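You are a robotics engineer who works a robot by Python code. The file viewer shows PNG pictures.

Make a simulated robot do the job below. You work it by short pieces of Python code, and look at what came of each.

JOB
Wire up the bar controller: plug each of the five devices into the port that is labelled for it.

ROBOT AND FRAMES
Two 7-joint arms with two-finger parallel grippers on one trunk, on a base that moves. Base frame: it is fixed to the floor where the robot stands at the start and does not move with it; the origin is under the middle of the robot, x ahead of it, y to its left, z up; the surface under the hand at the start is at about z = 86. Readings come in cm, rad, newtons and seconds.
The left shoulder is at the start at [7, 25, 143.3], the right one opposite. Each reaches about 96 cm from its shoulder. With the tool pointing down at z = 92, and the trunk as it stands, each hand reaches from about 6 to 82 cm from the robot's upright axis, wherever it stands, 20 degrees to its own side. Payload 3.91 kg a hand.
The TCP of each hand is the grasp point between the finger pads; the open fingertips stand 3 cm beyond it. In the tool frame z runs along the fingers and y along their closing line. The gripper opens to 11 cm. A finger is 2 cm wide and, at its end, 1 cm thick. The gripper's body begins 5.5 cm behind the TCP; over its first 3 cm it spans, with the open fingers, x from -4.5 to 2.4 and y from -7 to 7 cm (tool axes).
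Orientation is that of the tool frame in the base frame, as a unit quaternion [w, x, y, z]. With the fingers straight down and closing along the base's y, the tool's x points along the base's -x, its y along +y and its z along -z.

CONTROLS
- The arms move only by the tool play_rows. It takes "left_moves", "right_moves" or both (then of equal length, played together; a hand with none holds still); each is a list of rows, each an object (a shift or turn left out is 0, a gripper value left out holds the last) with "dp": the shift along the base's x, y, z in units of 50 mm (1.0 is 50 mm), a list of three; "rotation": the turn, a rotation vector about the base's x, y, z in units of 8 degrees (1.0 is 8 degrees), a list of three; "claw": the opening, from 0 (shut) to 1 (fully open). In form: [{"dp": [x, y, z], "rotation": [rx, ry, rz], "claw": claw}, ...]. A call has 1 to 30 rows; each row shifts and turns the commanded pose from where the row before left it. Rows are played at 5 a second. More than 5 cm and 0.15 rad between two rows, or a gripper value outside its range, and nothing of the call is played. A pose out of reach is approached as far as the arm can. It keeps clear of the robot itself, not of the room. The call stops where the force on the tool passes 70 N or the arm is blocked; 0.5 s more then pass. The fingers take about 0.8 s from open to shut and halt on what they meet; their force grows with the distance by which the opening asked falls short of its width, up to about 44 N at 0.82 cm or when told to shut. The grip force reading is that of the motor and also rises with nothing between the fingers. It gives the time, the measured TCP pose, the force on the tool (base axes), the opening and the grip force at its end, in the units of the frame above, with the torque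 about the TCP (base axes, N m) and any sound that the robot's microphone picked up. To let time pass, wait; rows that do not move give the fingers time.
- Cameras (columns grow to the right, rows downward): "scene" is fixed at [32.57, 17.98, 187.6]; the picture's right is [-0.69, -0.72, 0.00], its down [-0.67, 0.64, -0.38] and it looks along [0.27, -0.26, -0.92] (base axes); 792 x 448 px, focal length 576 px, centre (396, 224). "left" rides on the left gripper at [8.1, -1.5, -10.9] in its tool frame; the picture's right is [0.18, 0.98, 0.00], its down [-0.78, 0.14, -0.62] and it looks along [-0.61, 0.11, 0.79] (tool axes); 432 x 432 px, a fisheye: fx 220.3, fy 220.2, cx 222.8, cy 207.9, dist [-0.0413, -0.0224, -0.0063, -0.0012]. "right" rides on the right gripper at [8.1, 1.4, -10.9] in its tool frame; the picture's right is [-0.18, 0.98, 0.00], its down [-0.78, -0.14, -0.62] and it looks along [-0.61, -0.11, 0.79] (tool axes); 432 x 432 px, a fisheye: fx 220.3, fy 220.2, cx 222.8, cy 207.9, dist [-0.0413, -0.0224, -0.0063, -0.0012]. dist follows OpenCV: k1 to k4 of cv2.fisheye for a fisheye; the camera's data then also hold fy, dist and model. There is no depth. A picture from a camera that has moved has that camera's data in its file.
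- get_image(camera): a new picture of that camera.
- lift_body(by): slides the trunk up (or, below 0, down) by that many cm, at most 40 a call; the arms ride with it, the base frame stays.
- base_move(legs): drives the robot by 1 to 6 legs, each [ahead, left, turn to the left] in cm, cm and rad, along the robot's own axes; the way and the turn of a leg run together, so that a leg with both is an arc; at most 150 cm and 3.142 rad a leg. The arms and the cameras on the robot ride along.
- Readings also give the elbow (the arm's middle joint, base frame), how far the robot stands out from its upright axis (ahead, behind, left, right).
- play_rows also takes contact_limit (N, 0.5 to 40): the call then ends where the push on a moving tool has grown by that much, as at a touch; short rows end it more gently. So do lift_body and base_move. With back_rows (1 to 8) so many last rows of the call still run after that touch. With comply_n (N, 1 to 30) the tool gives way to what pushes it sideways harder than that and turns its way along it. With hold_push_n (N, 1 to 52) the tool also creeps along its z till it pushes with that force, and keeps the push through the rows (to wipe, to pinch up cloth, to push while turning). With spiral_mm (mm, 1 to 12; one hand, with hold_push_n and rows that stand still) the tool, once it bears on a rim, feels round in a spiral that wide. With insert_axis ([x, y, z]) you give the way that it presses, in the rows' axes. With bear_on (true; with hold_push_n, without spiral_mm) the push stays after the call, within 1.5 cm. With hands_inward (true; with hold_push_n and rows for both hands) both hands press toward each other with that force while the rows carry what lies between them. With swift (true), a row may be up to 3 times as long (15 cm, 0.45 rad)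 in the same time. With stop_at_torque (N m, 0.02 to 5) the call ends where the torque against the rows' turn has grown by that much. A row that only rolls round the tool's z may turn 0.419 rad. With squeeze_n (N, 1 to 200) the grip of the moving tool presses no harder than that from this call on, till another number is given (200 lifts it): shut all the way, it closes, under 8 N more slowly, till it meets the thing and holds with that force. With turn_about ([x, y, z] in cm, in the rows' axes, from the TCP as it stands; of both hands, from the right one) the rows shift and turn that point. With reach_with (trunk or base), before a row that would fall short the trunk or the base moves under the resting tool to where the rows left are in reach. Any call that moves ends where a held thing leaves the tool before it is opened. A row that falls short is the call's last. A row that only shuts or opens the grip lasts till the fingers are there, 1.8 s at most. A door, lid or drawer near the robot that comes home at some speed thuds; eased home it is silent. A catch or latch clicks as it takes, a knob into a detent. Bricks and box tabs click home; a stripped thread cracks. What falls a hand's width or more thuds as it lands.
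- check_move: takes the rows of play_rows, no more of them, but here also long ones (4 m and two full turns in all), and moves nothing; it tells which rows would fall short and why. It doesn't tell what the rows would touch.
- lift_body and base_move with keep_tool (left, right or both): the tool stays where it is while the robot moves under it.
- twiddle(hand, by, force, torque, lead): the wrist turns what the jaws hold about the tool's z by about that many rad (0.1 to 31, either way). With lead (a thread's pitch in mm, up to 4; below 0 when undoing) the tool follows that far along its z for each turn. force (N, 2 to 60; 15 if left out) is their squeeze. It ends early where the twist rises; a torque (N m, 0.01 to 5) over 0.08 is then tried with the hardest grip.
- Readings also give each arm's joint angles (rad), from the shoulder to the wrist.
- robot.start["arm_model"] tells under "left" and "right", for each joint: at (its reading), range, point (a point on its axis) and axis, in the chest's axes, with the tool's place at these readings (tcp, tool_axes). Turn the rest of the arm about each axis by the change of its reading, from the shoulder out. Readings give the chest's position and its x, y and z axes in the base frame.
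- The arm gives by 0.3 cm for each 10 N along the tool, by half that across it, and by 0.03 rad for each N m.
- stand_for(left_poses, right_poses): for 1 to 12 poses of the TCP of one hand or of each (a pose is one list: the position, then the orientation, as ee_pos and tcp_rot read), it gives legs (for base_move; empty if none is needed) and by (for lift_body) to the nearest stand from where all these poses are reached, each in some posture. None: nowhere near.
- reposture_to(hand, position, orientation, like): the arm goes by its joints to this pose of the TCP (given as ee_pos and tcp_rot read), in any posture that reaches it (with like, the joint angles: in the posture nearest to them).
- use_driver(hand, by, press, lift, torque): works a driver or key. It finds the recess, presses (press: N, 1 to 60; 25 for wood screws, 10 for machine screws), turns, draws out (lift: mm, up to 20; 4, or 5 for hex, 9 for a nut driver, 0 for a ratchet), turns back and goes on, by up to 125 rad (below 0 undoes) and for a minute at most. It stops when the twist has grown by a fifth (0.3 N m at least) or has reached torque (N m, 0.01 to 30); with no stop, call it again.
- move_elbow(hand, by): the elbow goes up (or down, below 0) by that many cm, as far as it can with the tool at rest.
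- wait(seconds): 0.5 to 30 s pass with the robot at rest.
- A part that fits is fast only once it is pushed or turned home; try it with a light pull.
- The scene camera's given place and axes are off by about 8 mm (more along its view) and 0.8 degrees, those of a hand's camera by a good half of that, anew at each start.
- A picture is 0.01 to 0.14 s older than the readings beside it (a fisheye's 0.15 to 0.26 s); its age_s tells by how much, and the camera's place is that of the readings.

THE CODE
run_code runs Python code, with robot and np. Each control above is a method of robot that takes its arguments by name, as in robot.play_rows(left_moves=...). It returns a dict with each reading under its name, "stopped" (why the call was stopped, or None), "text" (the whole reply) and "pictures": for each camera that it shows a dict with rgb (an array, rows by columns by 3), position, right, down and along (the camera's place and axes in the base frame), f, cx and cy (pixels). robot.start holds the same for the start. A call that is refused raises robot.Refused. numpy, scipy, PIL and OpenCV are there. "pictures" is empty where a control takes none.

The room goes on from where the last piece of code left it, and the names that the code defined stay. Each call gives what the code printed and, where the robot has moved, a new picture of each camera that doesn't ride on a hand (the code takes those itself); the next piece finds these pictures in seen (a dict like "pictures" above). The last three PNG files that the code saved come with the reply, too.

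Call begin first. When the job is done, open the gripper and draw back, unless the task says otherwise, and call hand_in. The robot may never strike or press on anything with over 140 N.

Request:
begin()

```text
The code runs in /workdir/runs/start0.
t: 0.0
left_ee_pos: [68.45, 13.65, 123.87]
left_tcp_rot: [-0.001, -0.001, 1.0, 0.0]
left_ft_force: [-1.1, 0.3, -0.2]
left_moment: [-0.01, 0.04, 0.01]
left_gripper_width: 11.0
left_grip_force: 0.1
left_joint angles: [1.285, 0.414, -1.103, 1.377, 1.232, -1.847, 0.855]
left_elbow: [43.31, 39.3, 133.75]
right_ee_pos: [46.43, -26.1, 99.98]
right_tcp_rot: [0.0, 0.0, 1.0, 0.0]
right_ft_force: [-0.2, 0.7, 0.4]
right_moment: [-0.01, -0.01, -0.01]
right_gripper_width: 11.01
right_grip_force: 0.0
right_joint angles: [0.108, 0.304, -0.199, 1.974, 0.351, -1.997, 0.326]
right_elbow: [13.21, -36.6, 105.69]
trunk travel left (down, up): [-86.8, 7.2]
robot x, y, heading: [-0.15, -0.21, 0.005]
stands out: [74.0, 29.0, 48.0, 43.7]
chest position: [0.7, -0.11, 143.25]
chest axes: [[1.0, 0.0, -0.0037], [0.0, 1.0, 0.0002], [0.0037, -0.0002, 1.0]]
at 0 s; pictures: scene
```

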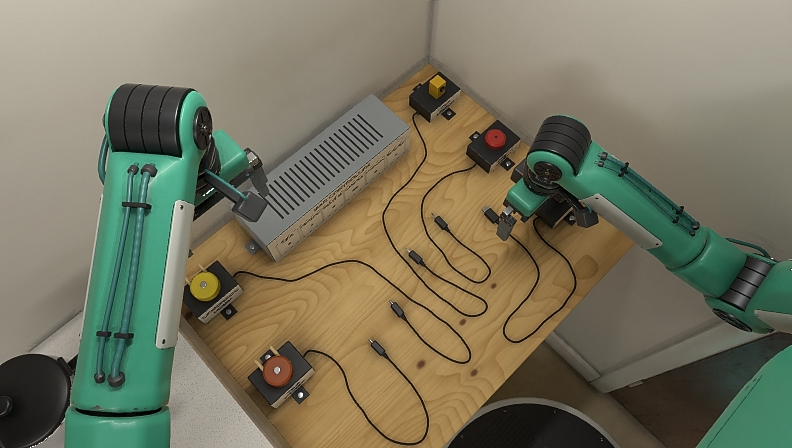

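```python
from PIL import Image
import cv2, json
print(robot.start.keys())
print(robot.start['arm_model'])
def save(p,name,scale=2):
    im=Image.fromarray(p['rgb']); im=im.resize((im.width*scale,im.height*scale),Image.LANCZOS); im.save(name)
P={}
for c in ['scene','left','right']:
    r=robot.get_image(camera=c)
    P[c]=r['pictures'][c]
    print(c,{k:v for k,v in P[c].items() if k!='rgb'})
    save(P[c],c+'.png')
```

```text
dict_keys(['stopped', 'text', 't', 'left_ee_pos', 'left_tcp_rot', 'left_ft_force', 'left_moment', 'left_gripper_width', 'left_grip_force', 'left_joint angles', 'left_elbow', 'right_ee_pos', 'right_tcp_rot', 'right_ft_force', 'right_moment', 'right_gripper_width', 'right_grip_force', 'right_joint angles', 'right_elbow', 'trunk travel left (down, up)', 'robot x, y, heading', 'stands out', 'chest position', 'chest axes', 'pictures', 'arm_model'])
{'left': {'at': [1.28369, 0.41294, -1.10375, 1.37689, 1.23168, -1.84708, 0.85486], 'range': [[-1.15192, 2.96706], [-0.40143, 2.56563], [-2.56563, 2.56563], [0.03491, 2.51327], [-2.86234, 2.86234], [-2.00713, 2.00713], [-3.00197, 3.00197]], 'point': [[6.47, 17.46, 0.05], [6.47, 25.02, 0.05], [17.02, 29.84, -3.02], [42.59, 39.44, -9.53], [51.6, 31.96, -6.88], [67.47, 13.71, 0.08], [67.5, 13.71, -5.42]], 'axis': [[0.0, -1.0, 0.0002], [0.2796, 0.0001, 0.9601], [-0.8794, -0.4013, 0.2562], [-0.0762, -0.4126, -0.9077], [-0.6306, 0.7251, -0.2766], [-0.7537, -0.6572, -0.0045], [-0.006, 0.0001, 1.0]], 'slides': [False, False, False, False, False, False, False], 'tcp': [67.58, 13.71, -18.92], 'tool_axes': [[-1.0, -0.0013, -0.006], [-0.0013, 1.0, -0.0001], [0.006, -0.0001, -1.0]]}, 'right': {'at': [0.10751, 0.30439, -0.19914, 1.97379, 0.35064, -1.99613, 0.32568], 'range': [[-1.15192, 2.96706], [-0.40143, 2.56563], [-2.56563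, 2.56563], [0.03491, 2.51327], [-2.86234, 2.86234], [-2.00713, 2.00713], [-3.00197, 3.00197]], 'point': [[6.47, -17.42, 0.06], [6.47, -24.98, 0.06], [7.74, -28.58, -11.32], [12.67, -36.59, -37.76], [23.82, -33.55, -34.52], [45.48, -26.22, -24.01], [45.51, -26.22, -29.51]], 'axis': [[0.0, -1.0, 0.0002], [-0.9938, 0.0, -0.111], [0.1059, -0.2998, -0.9481], [0.1641, -0.9351, 0.314], [0.8606, 0.2912, 0.4177], [0.3197, -0.9475, 0.002], [0.0059, -0.0001, -1.0]], 'slides': [False, False, False, False, False, False, False], 'tcp': [45.59, -26.22, -43.01], 'tool_axes': [[-1.0, 0.0002, -0.0059], [0.0002, 1.0, -0.0001], [0.0059, -0.0001, -1.0]]}}
scene {'position': array([ 32.57,  17.98, 187.6 ]), 'right': array([-0.6912, -0.7227,  0.    ]), 'down': array([-0.6684,  0.6393, -0.3801]), 'along': array([ 0.2747, -0.2627, -0.9249]), 'f': 575.5, 'cx': 396.0, 'cy': 224.0, 'age_s': 0.074}
left {'position': array([ 60.52,  12.15, 134.6 ]), 'right': array([-0.1784,  0.984 ,  0.0021]), 'down': array([0.7769, 0.1396, 0.6139]), 'along': array([ 0.6038,  0.1112, -0.7894]), 'f': 220.3, 'cx': 222.8, 'cy': 207.9, 'fy': 220.2, 'dist': array([-0.0413, -0.0224, -0.0063, -0.0012]), 'model': 'fisheye', 'age_s': 0.223}
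right {'position': array([ 38.16, -24.97, 110.9 ]), 'right': array([ 0.1771,  0.9842, -0.    ]), 'down': array([ 0.777 , -0.1398,  0.6138]), 'along': array([ 0.6041, -0.1088, -0.7895]), 'f': 220.3, 'cx': 222.8, 'cy': 207.9, 'fy': 220.2, 'dist': array([-0.0413, -0.0224, -0.0063, -0.0012]), 'model': 'fisheye', 'age_s': 0.189}
at 0 s; pictures: scene.png, left.png, right.png
```

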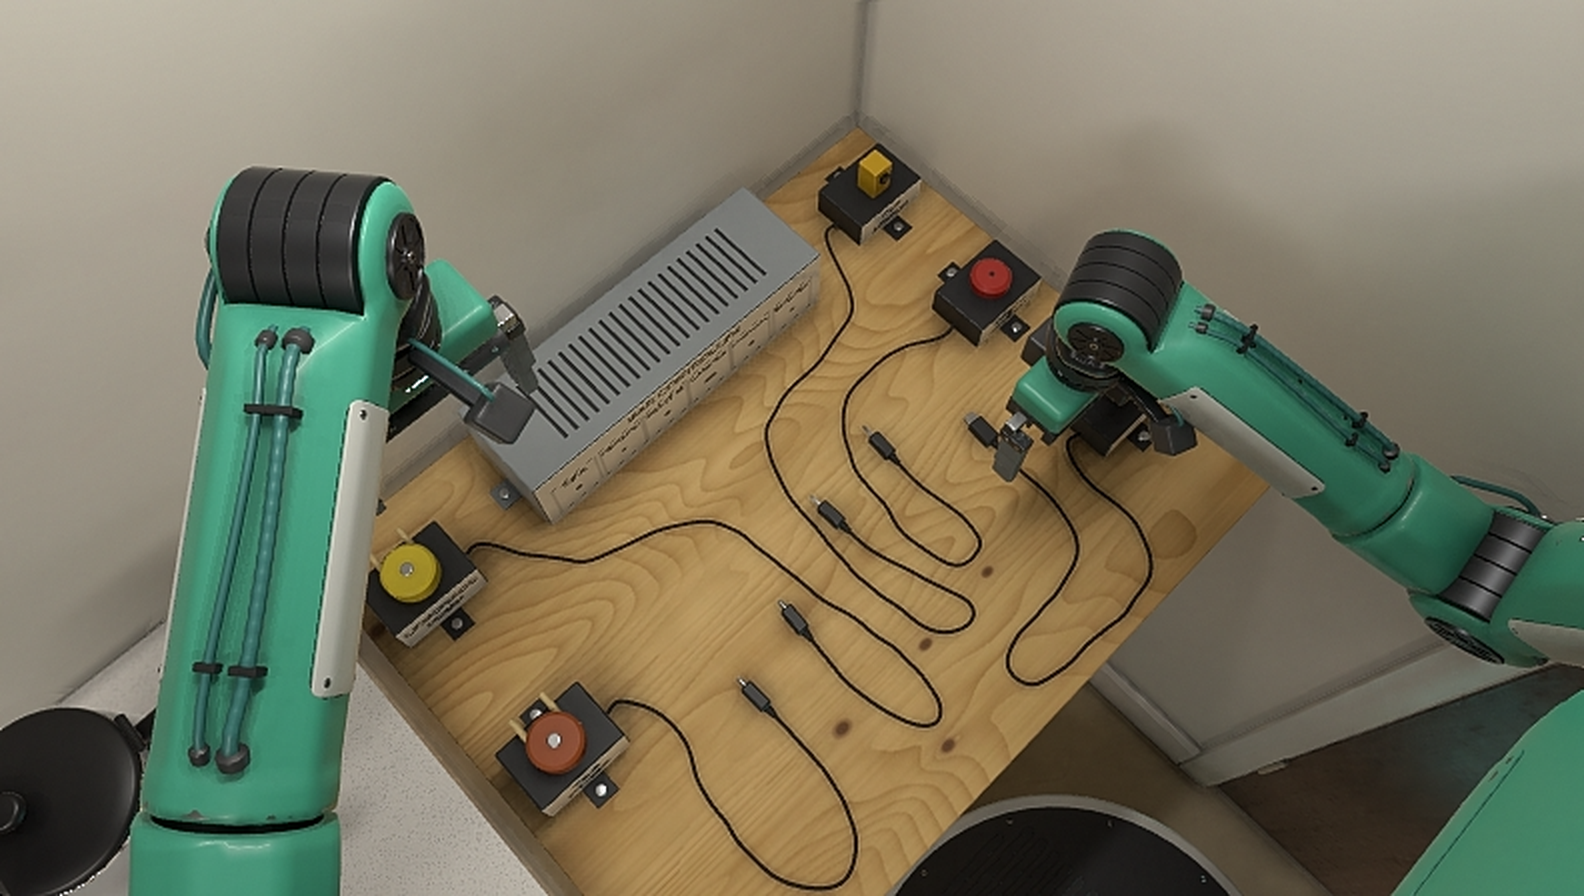

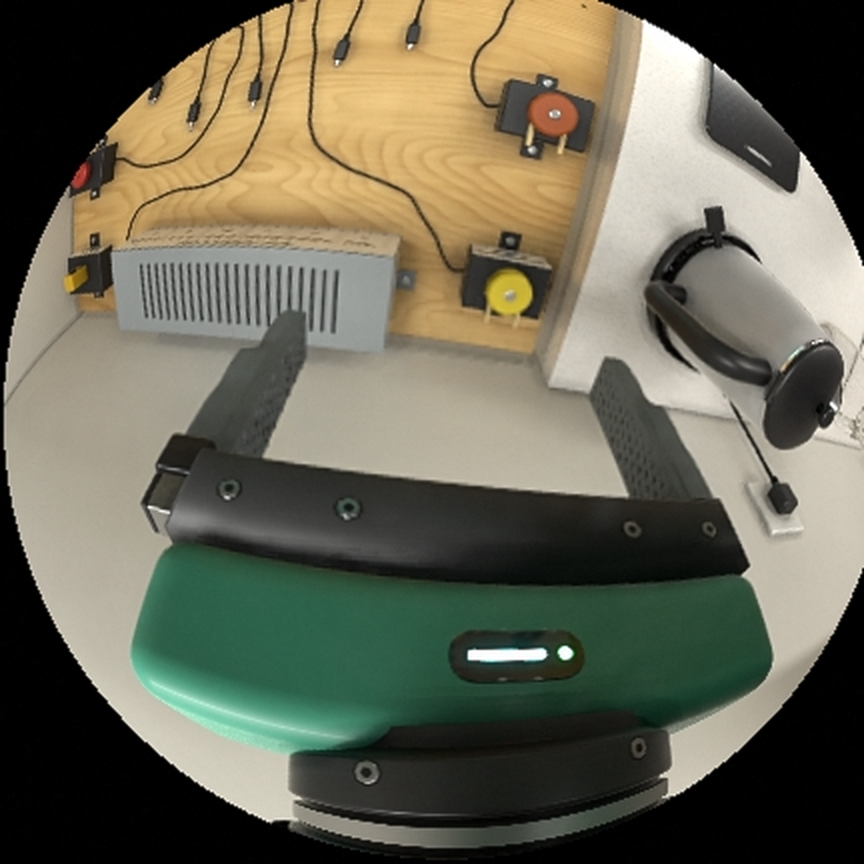

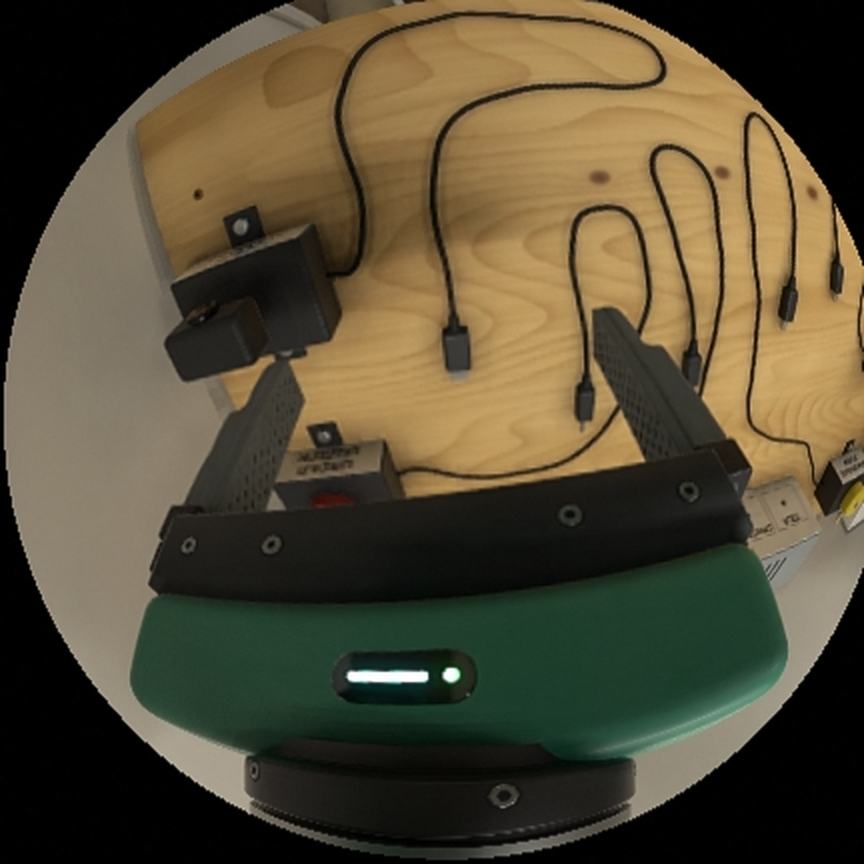

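```python
from scipy.spatial.transform import Rotation as Rot
def proj(p,X):
    X=np.asarray(X,float); d=X-p['position']
    x=d@p['right']; y=d@p['down']; z=d@p['along']
    if p.get('model')=='fisheye':
        r=np.hypot(x,y); th=np.arctan2(r,z); k=p['dist']
        td=th*(1+k[0]*th**2+k[1]*th**4+k[2]*th**6+k[3]*th**8)
        s=td/np.maximum(r,1e-9)
        u=p['cx']+p['f']*x*s; v=p['cy']+p['fy']*y*s
        bad=th>1.35
        u=np.where(bad,-100,u); v=np.where(bad,-100,v)
    else:
        u=p['cx']+p['f']*x/z; v=p['cy']+p['f']*y/z
    return np.stack([u,v],-1)
def ray(p,u,v):
    if p.get('model')=='fisheye':
        a=(u-p['cx'])/p['f']; b=(v-p['cy'])/p['fy']; td=np.hypot(a,b); k=p['dist']; th=td
        for i in range(30):
            th=td/(1+k[0]*th**2+k[1]*th**4+k[2]*th**6+k[3]*th**8)
        s=np.sin(th)/max(td,1e-9)
        d=a*s*p['right']+b*s*p['down']+np.cos(th)*p['along']
    else:
        d=(u-p['cx'])/p['f']*p['right']+(v-p['cy'])/p['f']*p['down']+p['along']
    return d/np.linalg.norm(d)
def hit(p,u,v,val=86,ax=2):
    d=ray(p,u,v); t=(val-p['position'][ax])/d[ax]; return p['position']+t*d
def tri(obs):
    A=np.zeros((3,3)); b=np.zeros(3)
    for p,u,v in obs:
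        d=ray(p,u,v); M=np.eye(3)-np.outer(d,d); A+=M; b+=M@p['position']
    X=np.linalg.solve(A,b)
    return X,[np.round(proj(p,X)-[u,v],1) for p,u,v in obs]
def ortho(p,O,ex,ey,W,H,s):
    # O = top-left point, ex right, ey down, W,H cm, s px/cm
    jj,ii=np.meshgrid(np.arange(int(W*s)),np.arange(int(H*s)))
    X=np.asarray(O,float)+jj[...,None]/s*np.asarray(ex,float)+ii[...,None]/s*np.asarray(ey,float)
    uv=proj(p,X).astype(np.float32)
    return cv2.remap(p['rgb'],uv[...,0],uv[...,1],cv2.INTER_CUBIC)
def top(p,x0,x1,y0,y1,z,s,grid=5):
    im=ortho(p,[x1,y1,z],[0,-1,0],[-1,0,0],y1-y0,x1-x0,s).copy()
    if grid:
        for x in np.arange(np.ceil(x0/grid)*grid,x1,grid):
            r=int(round((x1-x)*s)); cv2.line(im,(0,r),(12,r),(0,255,255),1); cv2.putText(im,'%g'%x,(14,r+4),0,0.45,(0,255,255),1)
            for y in np.arange(np.ceil(y0/grid)*grid,y1,grid):
                c=int(round((y1-y)*s)); cv2.circle(im,(c,r),1,(0,255,255),-1)
        for y in np.arange(np.ceil(y0/grid)*grid,y1,grid):
            c=int(round((y1-y)*s)); cv2.line(im,(c,0),(c,12),(0,255,255),1); cv2.putText(im,'%g'%y,(c-10,26),0,0.45,(0,255,255),1)
    return im
def sv(im,name): Image.fromarray(im).save(name)
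sv(top(P['scene'],20,90,-55,35,86,13),'a.png')
sv(top(P['left'],20,90,-55,35,86,13),'b.png')
sv(top(P['right'],20,90,-55,35,86,13),'c.png')
```

```text
at 0 s; pictures: a.png, b.png, c.png
```

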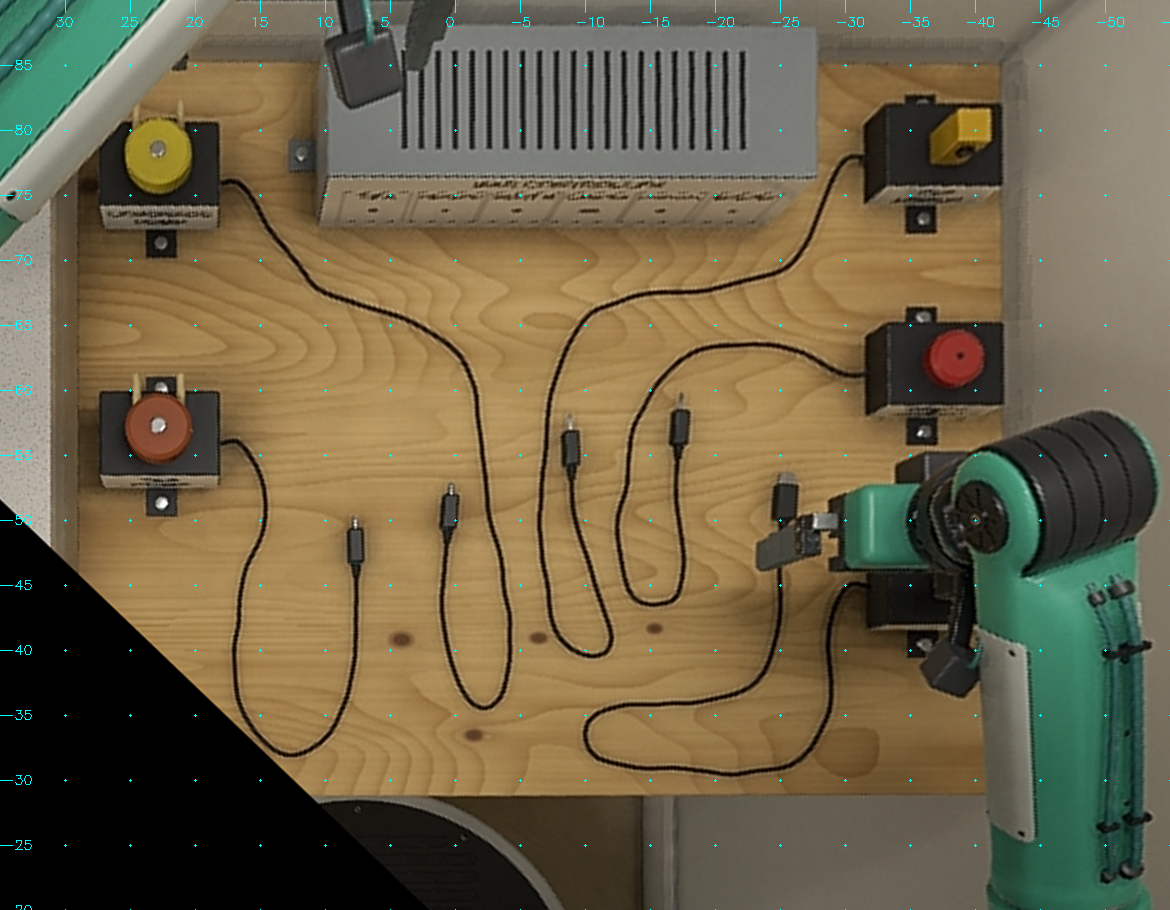

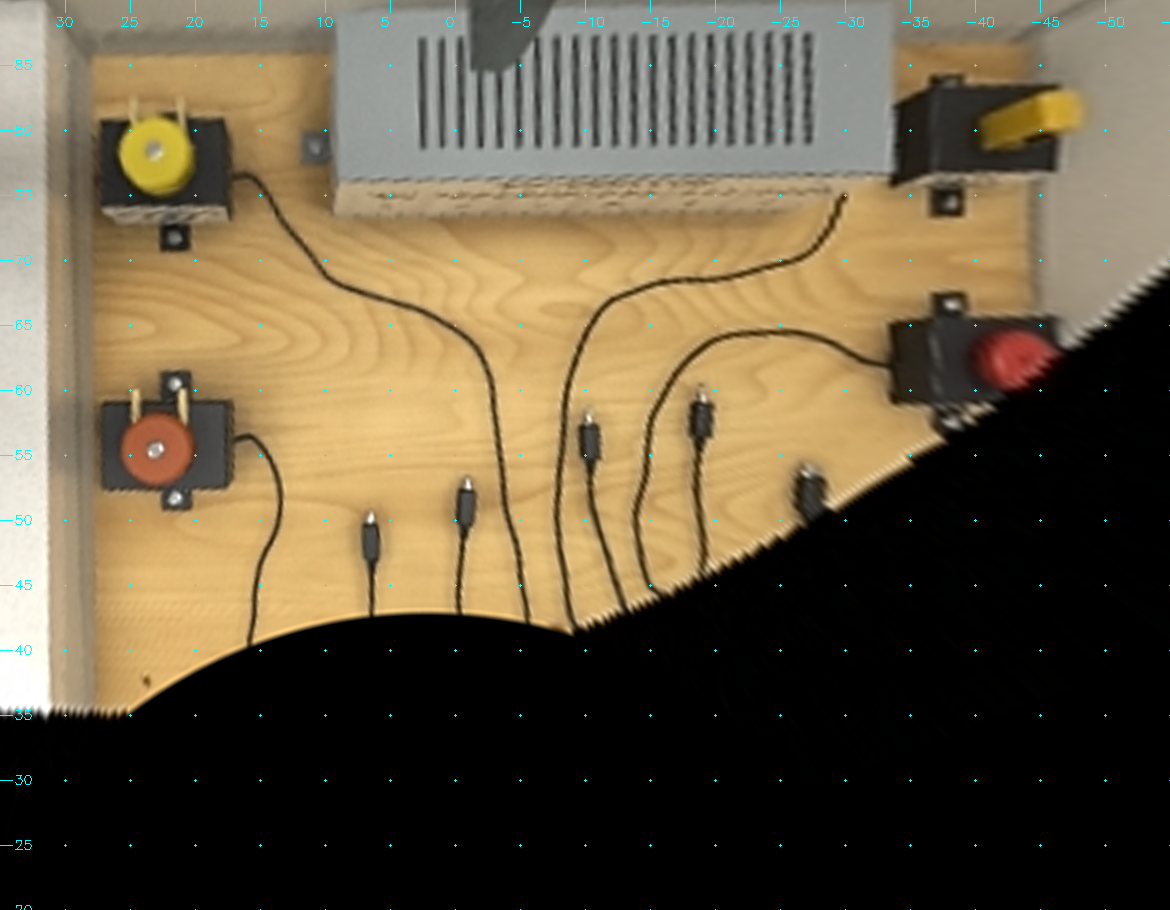

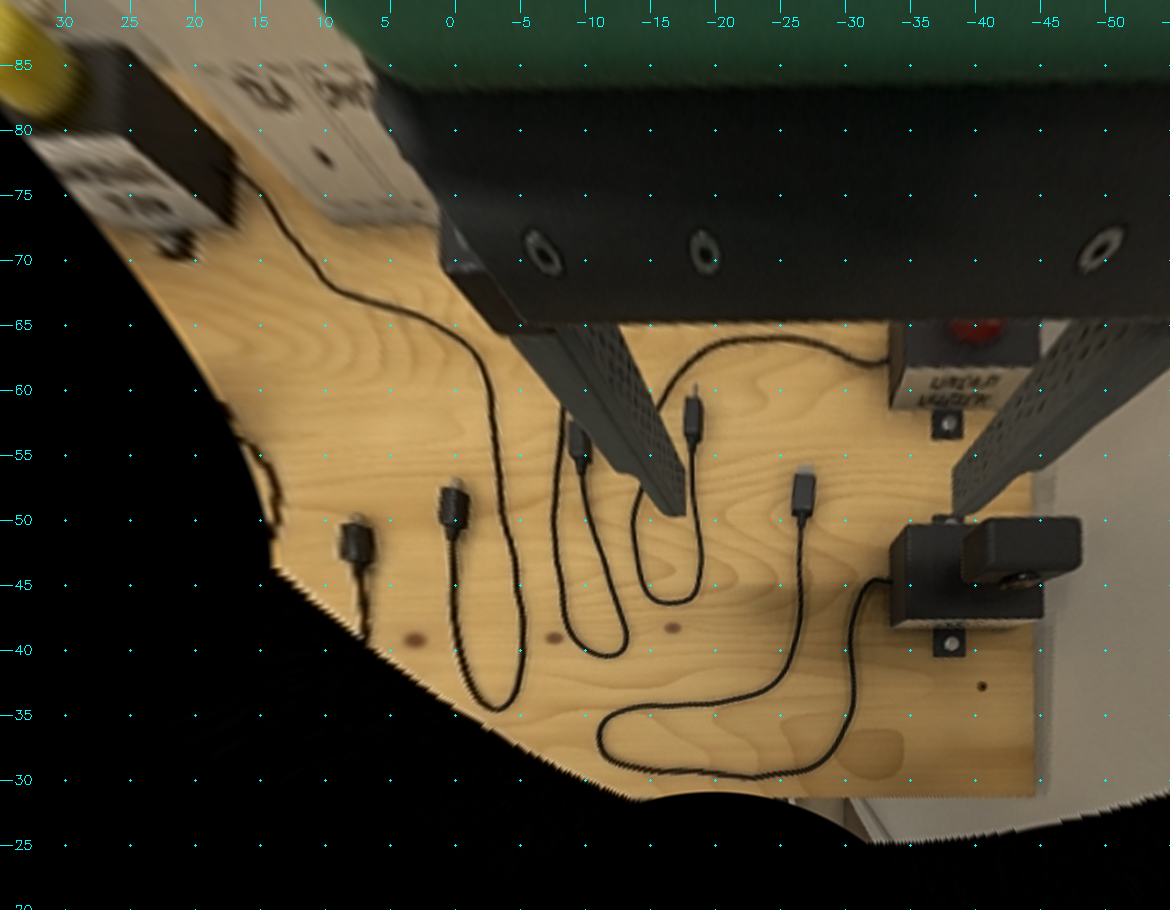

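```python
S={}
def upd(r):
    for k,v in r.items():
        if k not in('pictures','text'): S[k]=v
    return r
upd(robot.start)
def q2R(q): return Rot.from_quat([q[1],q[2],q[3],q[0]])
def R2q(R):
    q=R.as_quat(); return [q[3],q[0],q[1],q[2]]
R0=q2R([0,0,1,0])
def ori(tilt=0,yaw=0,roll=0):
    # tilt>0: fingers lean forward(+x); yaw about base z; roll about base x
    return Rot.from_euler('z',yaw,degrees=True)*Rot.from_euler('x',roll,degrees=True)*Rot.from_euler('y',-tilt,degrees=True)*R0
def pos(h): return np.array(S[h+'_ee_pos'],float)
def rot(h): return q2R(S[h+'_tcp_rot'])
def mkrows(h,p,R=None,claw=None,step=3.0,rstep=0.12,n=None):
    dp=np.array(p,float)-pos(h)
    rv=np.zeros(3) if R is None else (R*rot(h).inv()).as_rotvec()
    if n is None: n=int(max(1,np.ceil(np.linalg.norm(dp)/step),np.ceil(np.linalg.norm(rv)/rstep)))
    row={'dp':(dp/n/5).tolist(),'rotation':(np.degrees(rv)/n/8).tolist()}
    if claw is not None: row['claw']=claw
    return [dict(row) for i in range(n)]
def st(h):
    e=(rot(h)*R0.inv()).as_euler('yxz',degrees=True)
    print(h,'t',S['t'],'pos',S[h+'_ee_pos'],'tilt/roll/yaw',np.round([-e[0],e[1],e[2]],2),'F',S[h+'_ft_force'],'M',S[h+'_moment'],'w',S[h+'_gripper_width'],'gf',S[h+'_grip_force'],'stop',S['stopped'])
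def play(h,rows,**kw):
    r=upd(robot.play_rows(**{h+'_moves':rows},**kw)); return r
def go(h,p,R=None,claw=None,step=3.0,rstep=0.12,quiet=False,**kw):
    rows=mkrows(h,p,R,claw,step,rstep)
    for i in range(0,len(rows),30):
        r=play(h,rows[i:i+30],**kw)
        if r['stopped']: break
    if not quiet or r['stopped']: st(h)
    return r
def chk(h,p,R=None):
    r=robot.check_move(**{h+'_moves':mkrows(h,p,R)}); print(r['text'])
def pic(c):
    r=robot.get_image(camera=c); return r['pictures'][c]
def view(p,T,fov=50,N=900,up=(0,0,1),W=None):
    W=W or N
    d=np.asarray(T,float)-p['position']; d/=np.linalg.norm(d)
    ex=np.cross(d,up); ex/=np.linalg.norm(ex); ey=np.cross(d,ex)
    f=W/2/np.tan(np.radians(fov/2))
    jj,ii=np.meshgrid(np.arange(W),np.arange(N))
    X=p['position']+d*f+(jj[...,None]-W/2)*ex+(ii[...,None]-N/2)*ey
    uv=proj(p,X).astype(np.float32)
    im=cv2.remap(p['rgb'],uv[...,0],uv[...,1],cv2.INTER_CUBIC)
    return dict(rgb=im,position=p['position'],right=ex,down=ey,along=d,f=f,cx=W/2,cy=N/2)
chk('right',[58,-14,100],ori(35))
chk('left',[46,20,100],ori(30))
```

```text
every row is in reach
every row is in reach
at 0 s; pictures: scene
```

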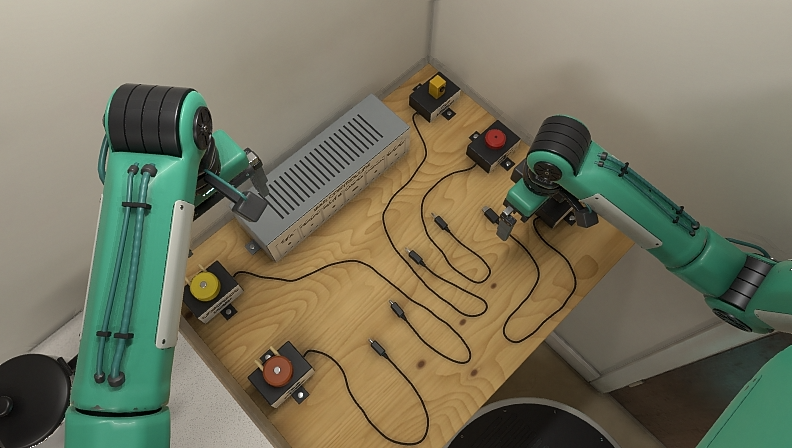

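```python
print(hit(P['scene'],600,390,0),hit(P['scene'],548,338,0))
go('left',[52,18,112],ori(25))
print(S['left_elbow'],S['left_joint angles'])
go('left',[46,20,99],ori(30))
print(S['left_elbow'],S['left_joint angles'])
pl1=pic('left'); save(pl1,'a.png')
sv(view(pl1,[56,20,88],70)['rgb'],'b.png')
```

```text
[  2.9922646  -42.67284812   0.        ] [ 25.01851558 -43.34210524   0.        ]
left t 1.9 pos [51.83, 17.96, 111.95] tilt/roll/yaw [25.07  0.09  0.14] F [-0.1, -0.1, -0.3] M [0.03, 0.0, -0.05] w 11.0 gf 0.1 stop None
[30.88, 52.69, 126.85] [0.942, 0.81, -1.269, 2.166, 0.705, -1.527, 1.26]
left t 4.0 pos [46.04, 20.28, 99.0] tilt/roll/yaw [29.91 -0.11 -0.03] F [-0.3, 0.6, 0.0] M [0.01, 0.0, 0.0] w 11.0 gf 0.1 stop None
[24.11, 54.69, 122.46] [0.67, 0.878, -1.405, 2.14, 0.283, -1.293, 1.382]
at 4 s; pictures: scene, a.png, b.png
```

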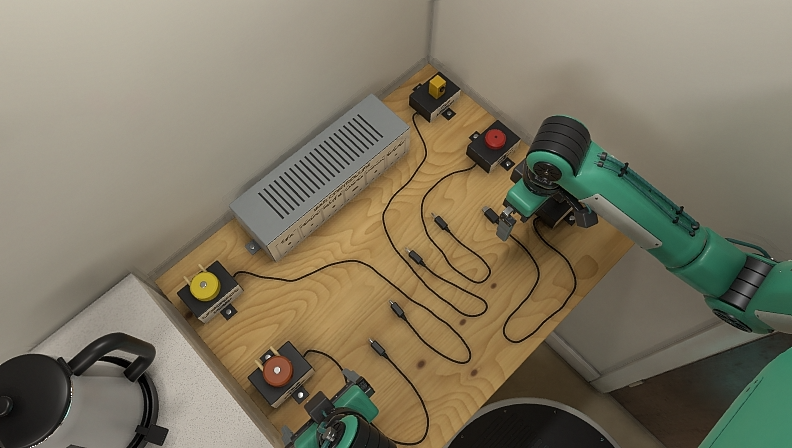

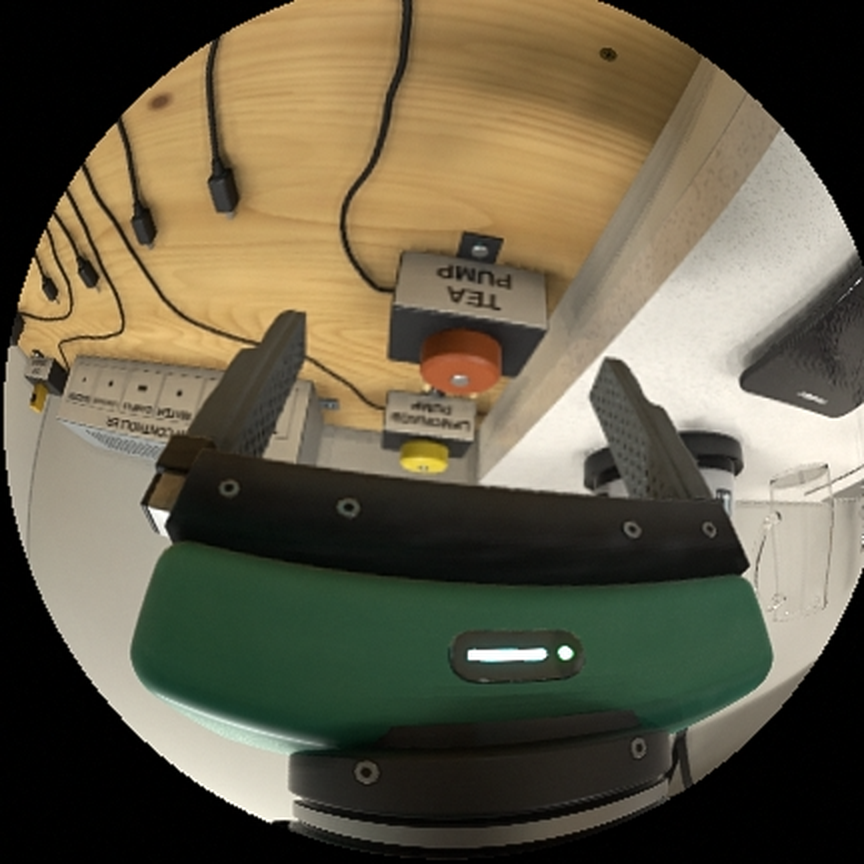

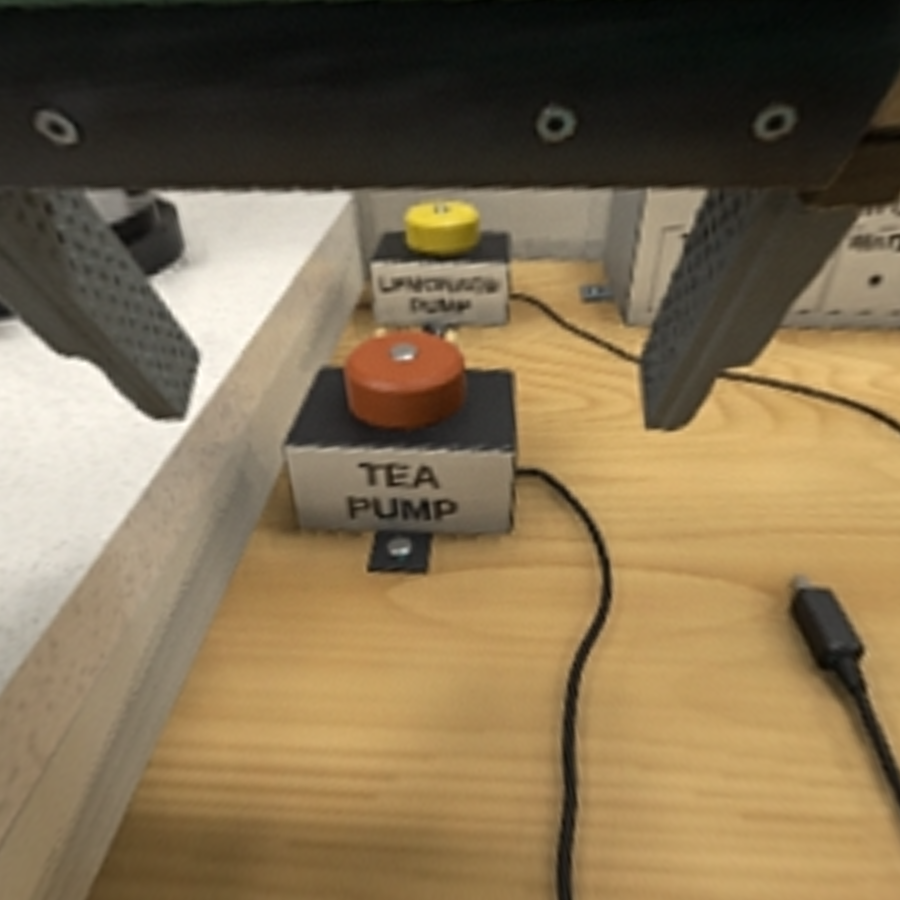

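```python
go('left',[46,10,103],ori(30))
go('left',[62,1,97],ori(30))
print(S['left_elbow'],S['left_joint angles'])
pl2=pic('left'); save(pl2,'a.png')
sv(ortho(pl2,[73,12,98],[0,-1,0],[0,0,-1],40,14,35),'b.png')
```

```text
left t 5.4 pos [45.92, 10.04, 103.19] tilt/roll/yaw [29.91  0.   -0.  ] F [0.3, 0.0, -1.0] M [-0.02, -0.01, 0.03] w 11.0 gf 0.1 stop None
left t 7.9 pos [62.23, 0.68, 97.04] tilt/roll/yaw [29.91  0.   -0.  ] F [0.6, 0.4, -0.1] M [-0.02, -0.03, 0.0] w 11.0 gf 0.1 stop None
[36.86, 33.75, 117.72] [0.85, 0.276, -1.37, 1.489, 0.386, -1.304, 1.257]
at 8 s; pictures: scene, a.png, b.png
```

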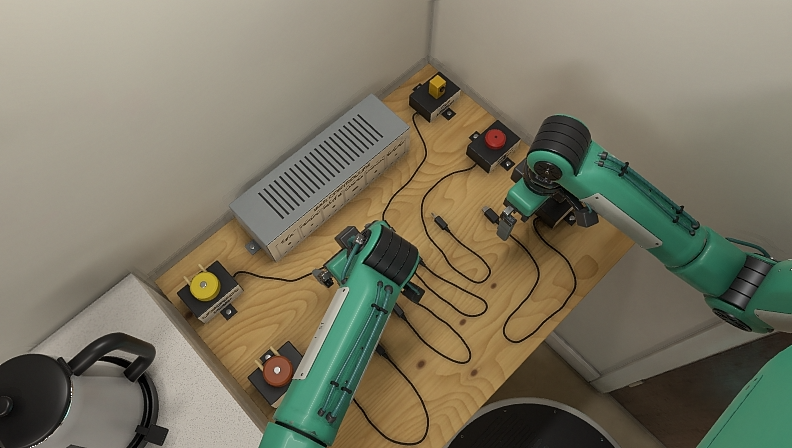

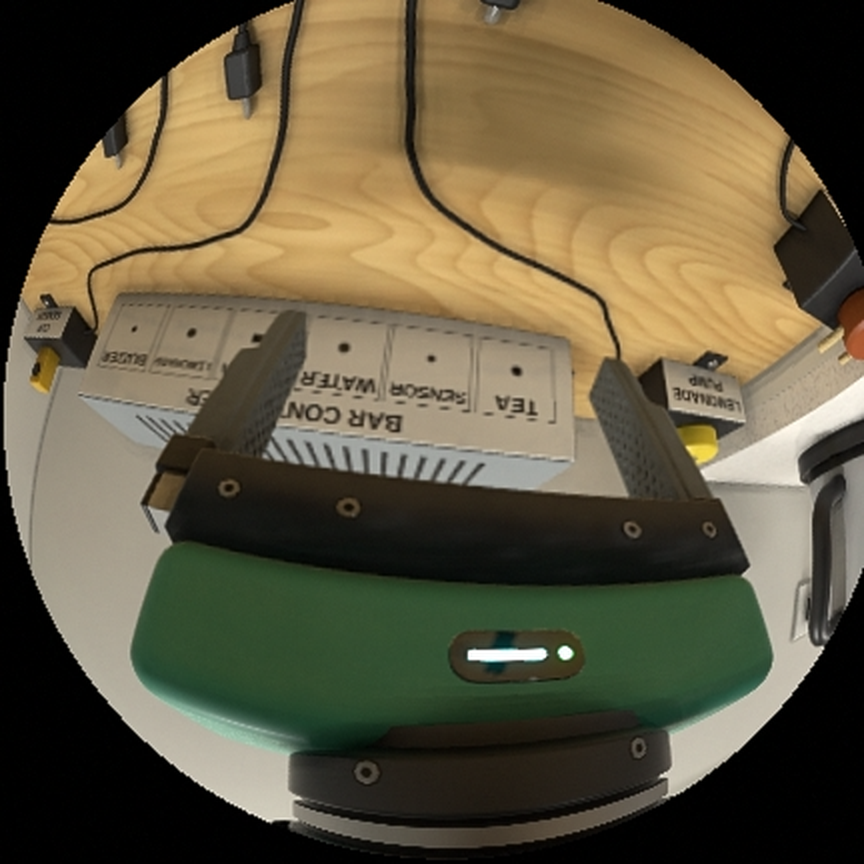

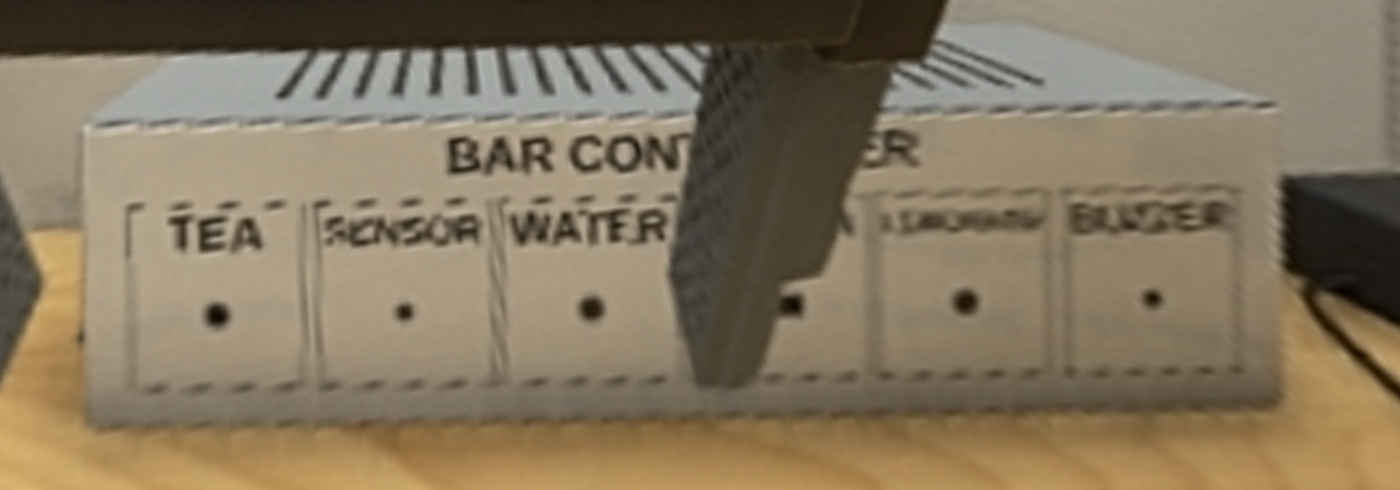

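```python
r=robot.get_image(camera='left'); print(r['text']); p=r['pictures']['left']
print(rot('left').inv().apply(p['position']-pos('left')), rot('left').inv().apply(p['along']))
print(rot('left').inv().apply(pl2['position']-pos('left')))
r=upd(robot.wait(seconds=0.5)); print(r['text'])
go('left',[63,-8,96],ori(30))
print(S['left_elbow'],S['left_joint angles'])
pl3=pic('left'); save(pl3,'a.png')
print(rot('left').inv().apply(pl3['position']-pos('left')), rot('left').inv().apply(pl3['along']))
sv(ortho(pl3,[73,12,98],[0,-1,0],[0,0,-1],40,14,35),'b.png')
```

```text
taken
[  8.05418365  -1.71       -10.74689377] [-0.60465789  0.1088      0.78893906]
[  8.05418365  -1.71       -10.74689377]
t: 8.4
left_ee_pos: [62.23, 0.68, 97.04]
left_tcp_rot: [0.258, 0.0, 0.966, 0.0]
left_ft_force: [-0.9, 0.5, 0.4]
left_mean force: [0.38, 0.22, 0.16]
left_moment: [0.02, 0.02, 0.0]
left_gripper_width: 11.0
left_grip_force: 0.0
left_joint angles: [0.85, 0.276, -1.37, 1.489, 0.386, -1.304, 1.257]
left_elbow: [36.86, 33.75, 117.72]
right_ee_pos: [46.34, -26.37, 99.77]
right_tcp_rot: [0.0, 0.0, 1.0, 0.0]
right_ft_force: [-0.4, 0.0, 0.0]
right_mean force: [-0.03, 0.03, -0.24]
right_moment: [0.01, -0.02, -0.01]
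right_gripper_width: 11.01
right_grip_force: 0.1
right_joint angles: [0.11, 0.304, -0.199, 1.972, 0.351, -1.997, 0.325]
right_elbow: [13.36, -36.37, 105.3]
trunk travel left (down, up): [-86.8, 7.2]
robot x, y, heading: [-0.15, -0.21, 0.005]
stands out: [64.6, 29.0, 41.4, 43.7]
chest position: [0.45, -0.12, 143.33]
chest axes: [[1.0, 0.0, -0.0033], [0.0, 1.0, 0.0006], [0.0033, -0.0006, 1.0]]
left t 9.6 pos [62.93, -8.16, 95.99] tilt/roll/yaw [29.91  0.   -0.  ] F [-0.4, 0.7, 0.2] M [-0.03, -0.03, -0.01] w 11.0 gf 0.1 stop None
[37.56, 25.18, 117.63] [0.859, 0.058, -1.382, 1.267, 0.351, -1.295, 1.271]
[  8.07604969  -1.41       -10.90944184] [-0.60503069  0.1099      0.78869205]
at 10 s; pictures: scene, a.png, b.png
```

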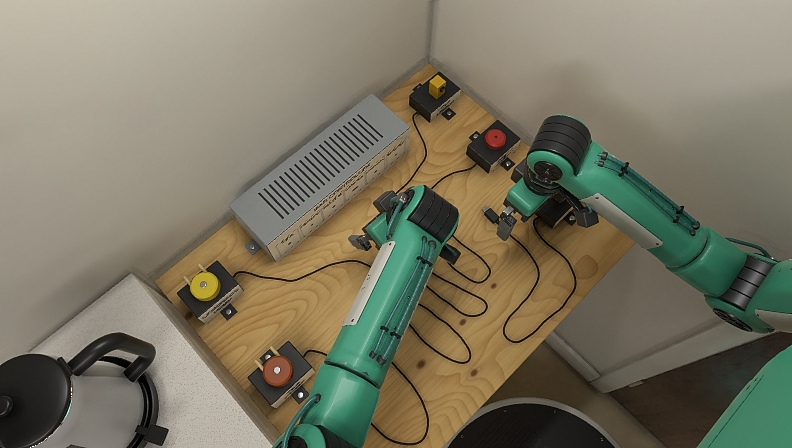

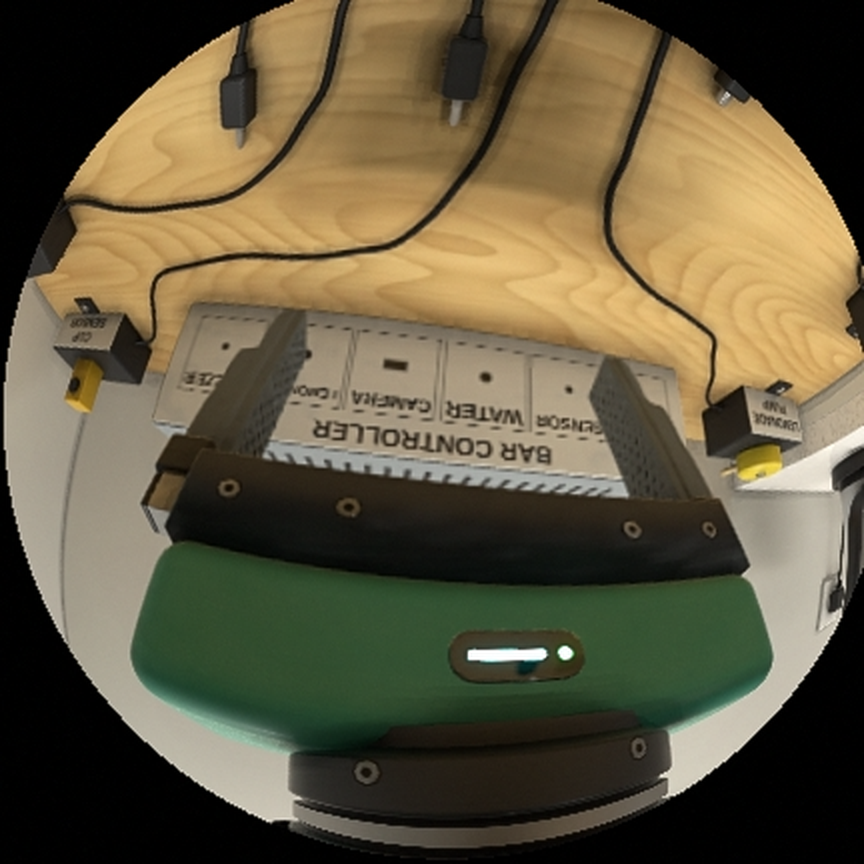

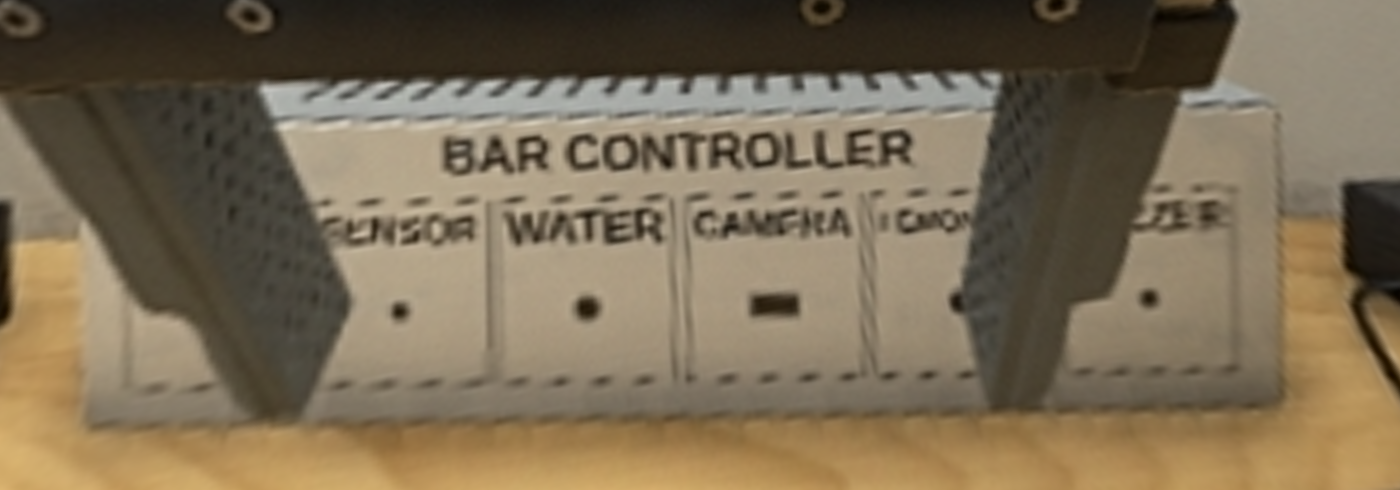

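```python
print(pl3['position']-pl2['position'])
views=[pl2,pl3]
tcps=[]
for p_,R_ in [([66,-7,94],ori(10)),([64,-1,94],ori(0)),([64,0,94],ori(25,-25)),([64,-8,95],ori(20,20)),([66,-4,93],ori(40,0))]:
    go('left',p_,R_)
    upd(robot.wait(seconds=0.5))
    p=pic('left'); views.append(p)
    print(rot('left').inv().apply(p['position']-pos('left')).round(2),S['left_elbow'])
ims=[ortho(p,[73,12,96],[0,-1,0],[0,0,-1],40,11,22) for p in views]
sv(np.vstack(ims[:4]),'a.png'); sv(np.vstack(ims[4:]),'b.png')
save(views[4],'c.png')
```

```text
[ 0.6  -8.54 -0.92]
left t 11.0 pos [65.95, -6.82, 93.92] tilt/roll/yaw [10.33 -0.1  -0.12] F [-0.6, 0.9, -0.5] M [-0.02, 0.0, -0.02] w 11.0 gf 0.0 stop None
[  7.94  -1.58 -10.8 ] [39.15, 21.54, 119.51]
left t 12.5 pos [63.93, -0.75, 93.92] tilt/roll/yaw [-0.    0.11 -0.  ] F [1.4, -0.4, 0.6] M [0.01, 0.0, 0.02] w 11.0 gf 0.0 stop None
[  7.83  -1.65 -10.75] [38.72, 25.92, 119.1]
left t 14.5 pos [64.01, -0.07, 94.03] tilt/roll/yaw [ 24.98  -0.07 -25.33] F [-0.2, -0.2, -0.1] M [-0.02, 0.02, -0.03] w 11.0 gf 0.0 stop None
[  8.03  -1.46 -10.8 ] [36.61, 33.82, 117.63]
left t 16.9 pos [63.98, -7.99, 95.0] tilt/roll/yaw [19.9   0.13 19.9 ] F [-0.1, 0.4, 0.1] M [-0.01, 0.04, -0.02] w 11.0 gf 0.0 stop None
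[  7.95  -1.47 -11.01] [36.92, 20.24, 117.04]
left t 19.5 pos [66.0, -3.94, 93.11] tilt/roll/yaw [39.88 -0.12  0.32] F [0.5, 0.1, 0.0] M [0.0, -0.02, -0.01] w 11.0 gf 0.1 stop None
[  7.96  -1.66 -10.84] [35.95, 27.81, 115.77]
at 20 s; pictures: scene, a.png, b.png, c.png
```

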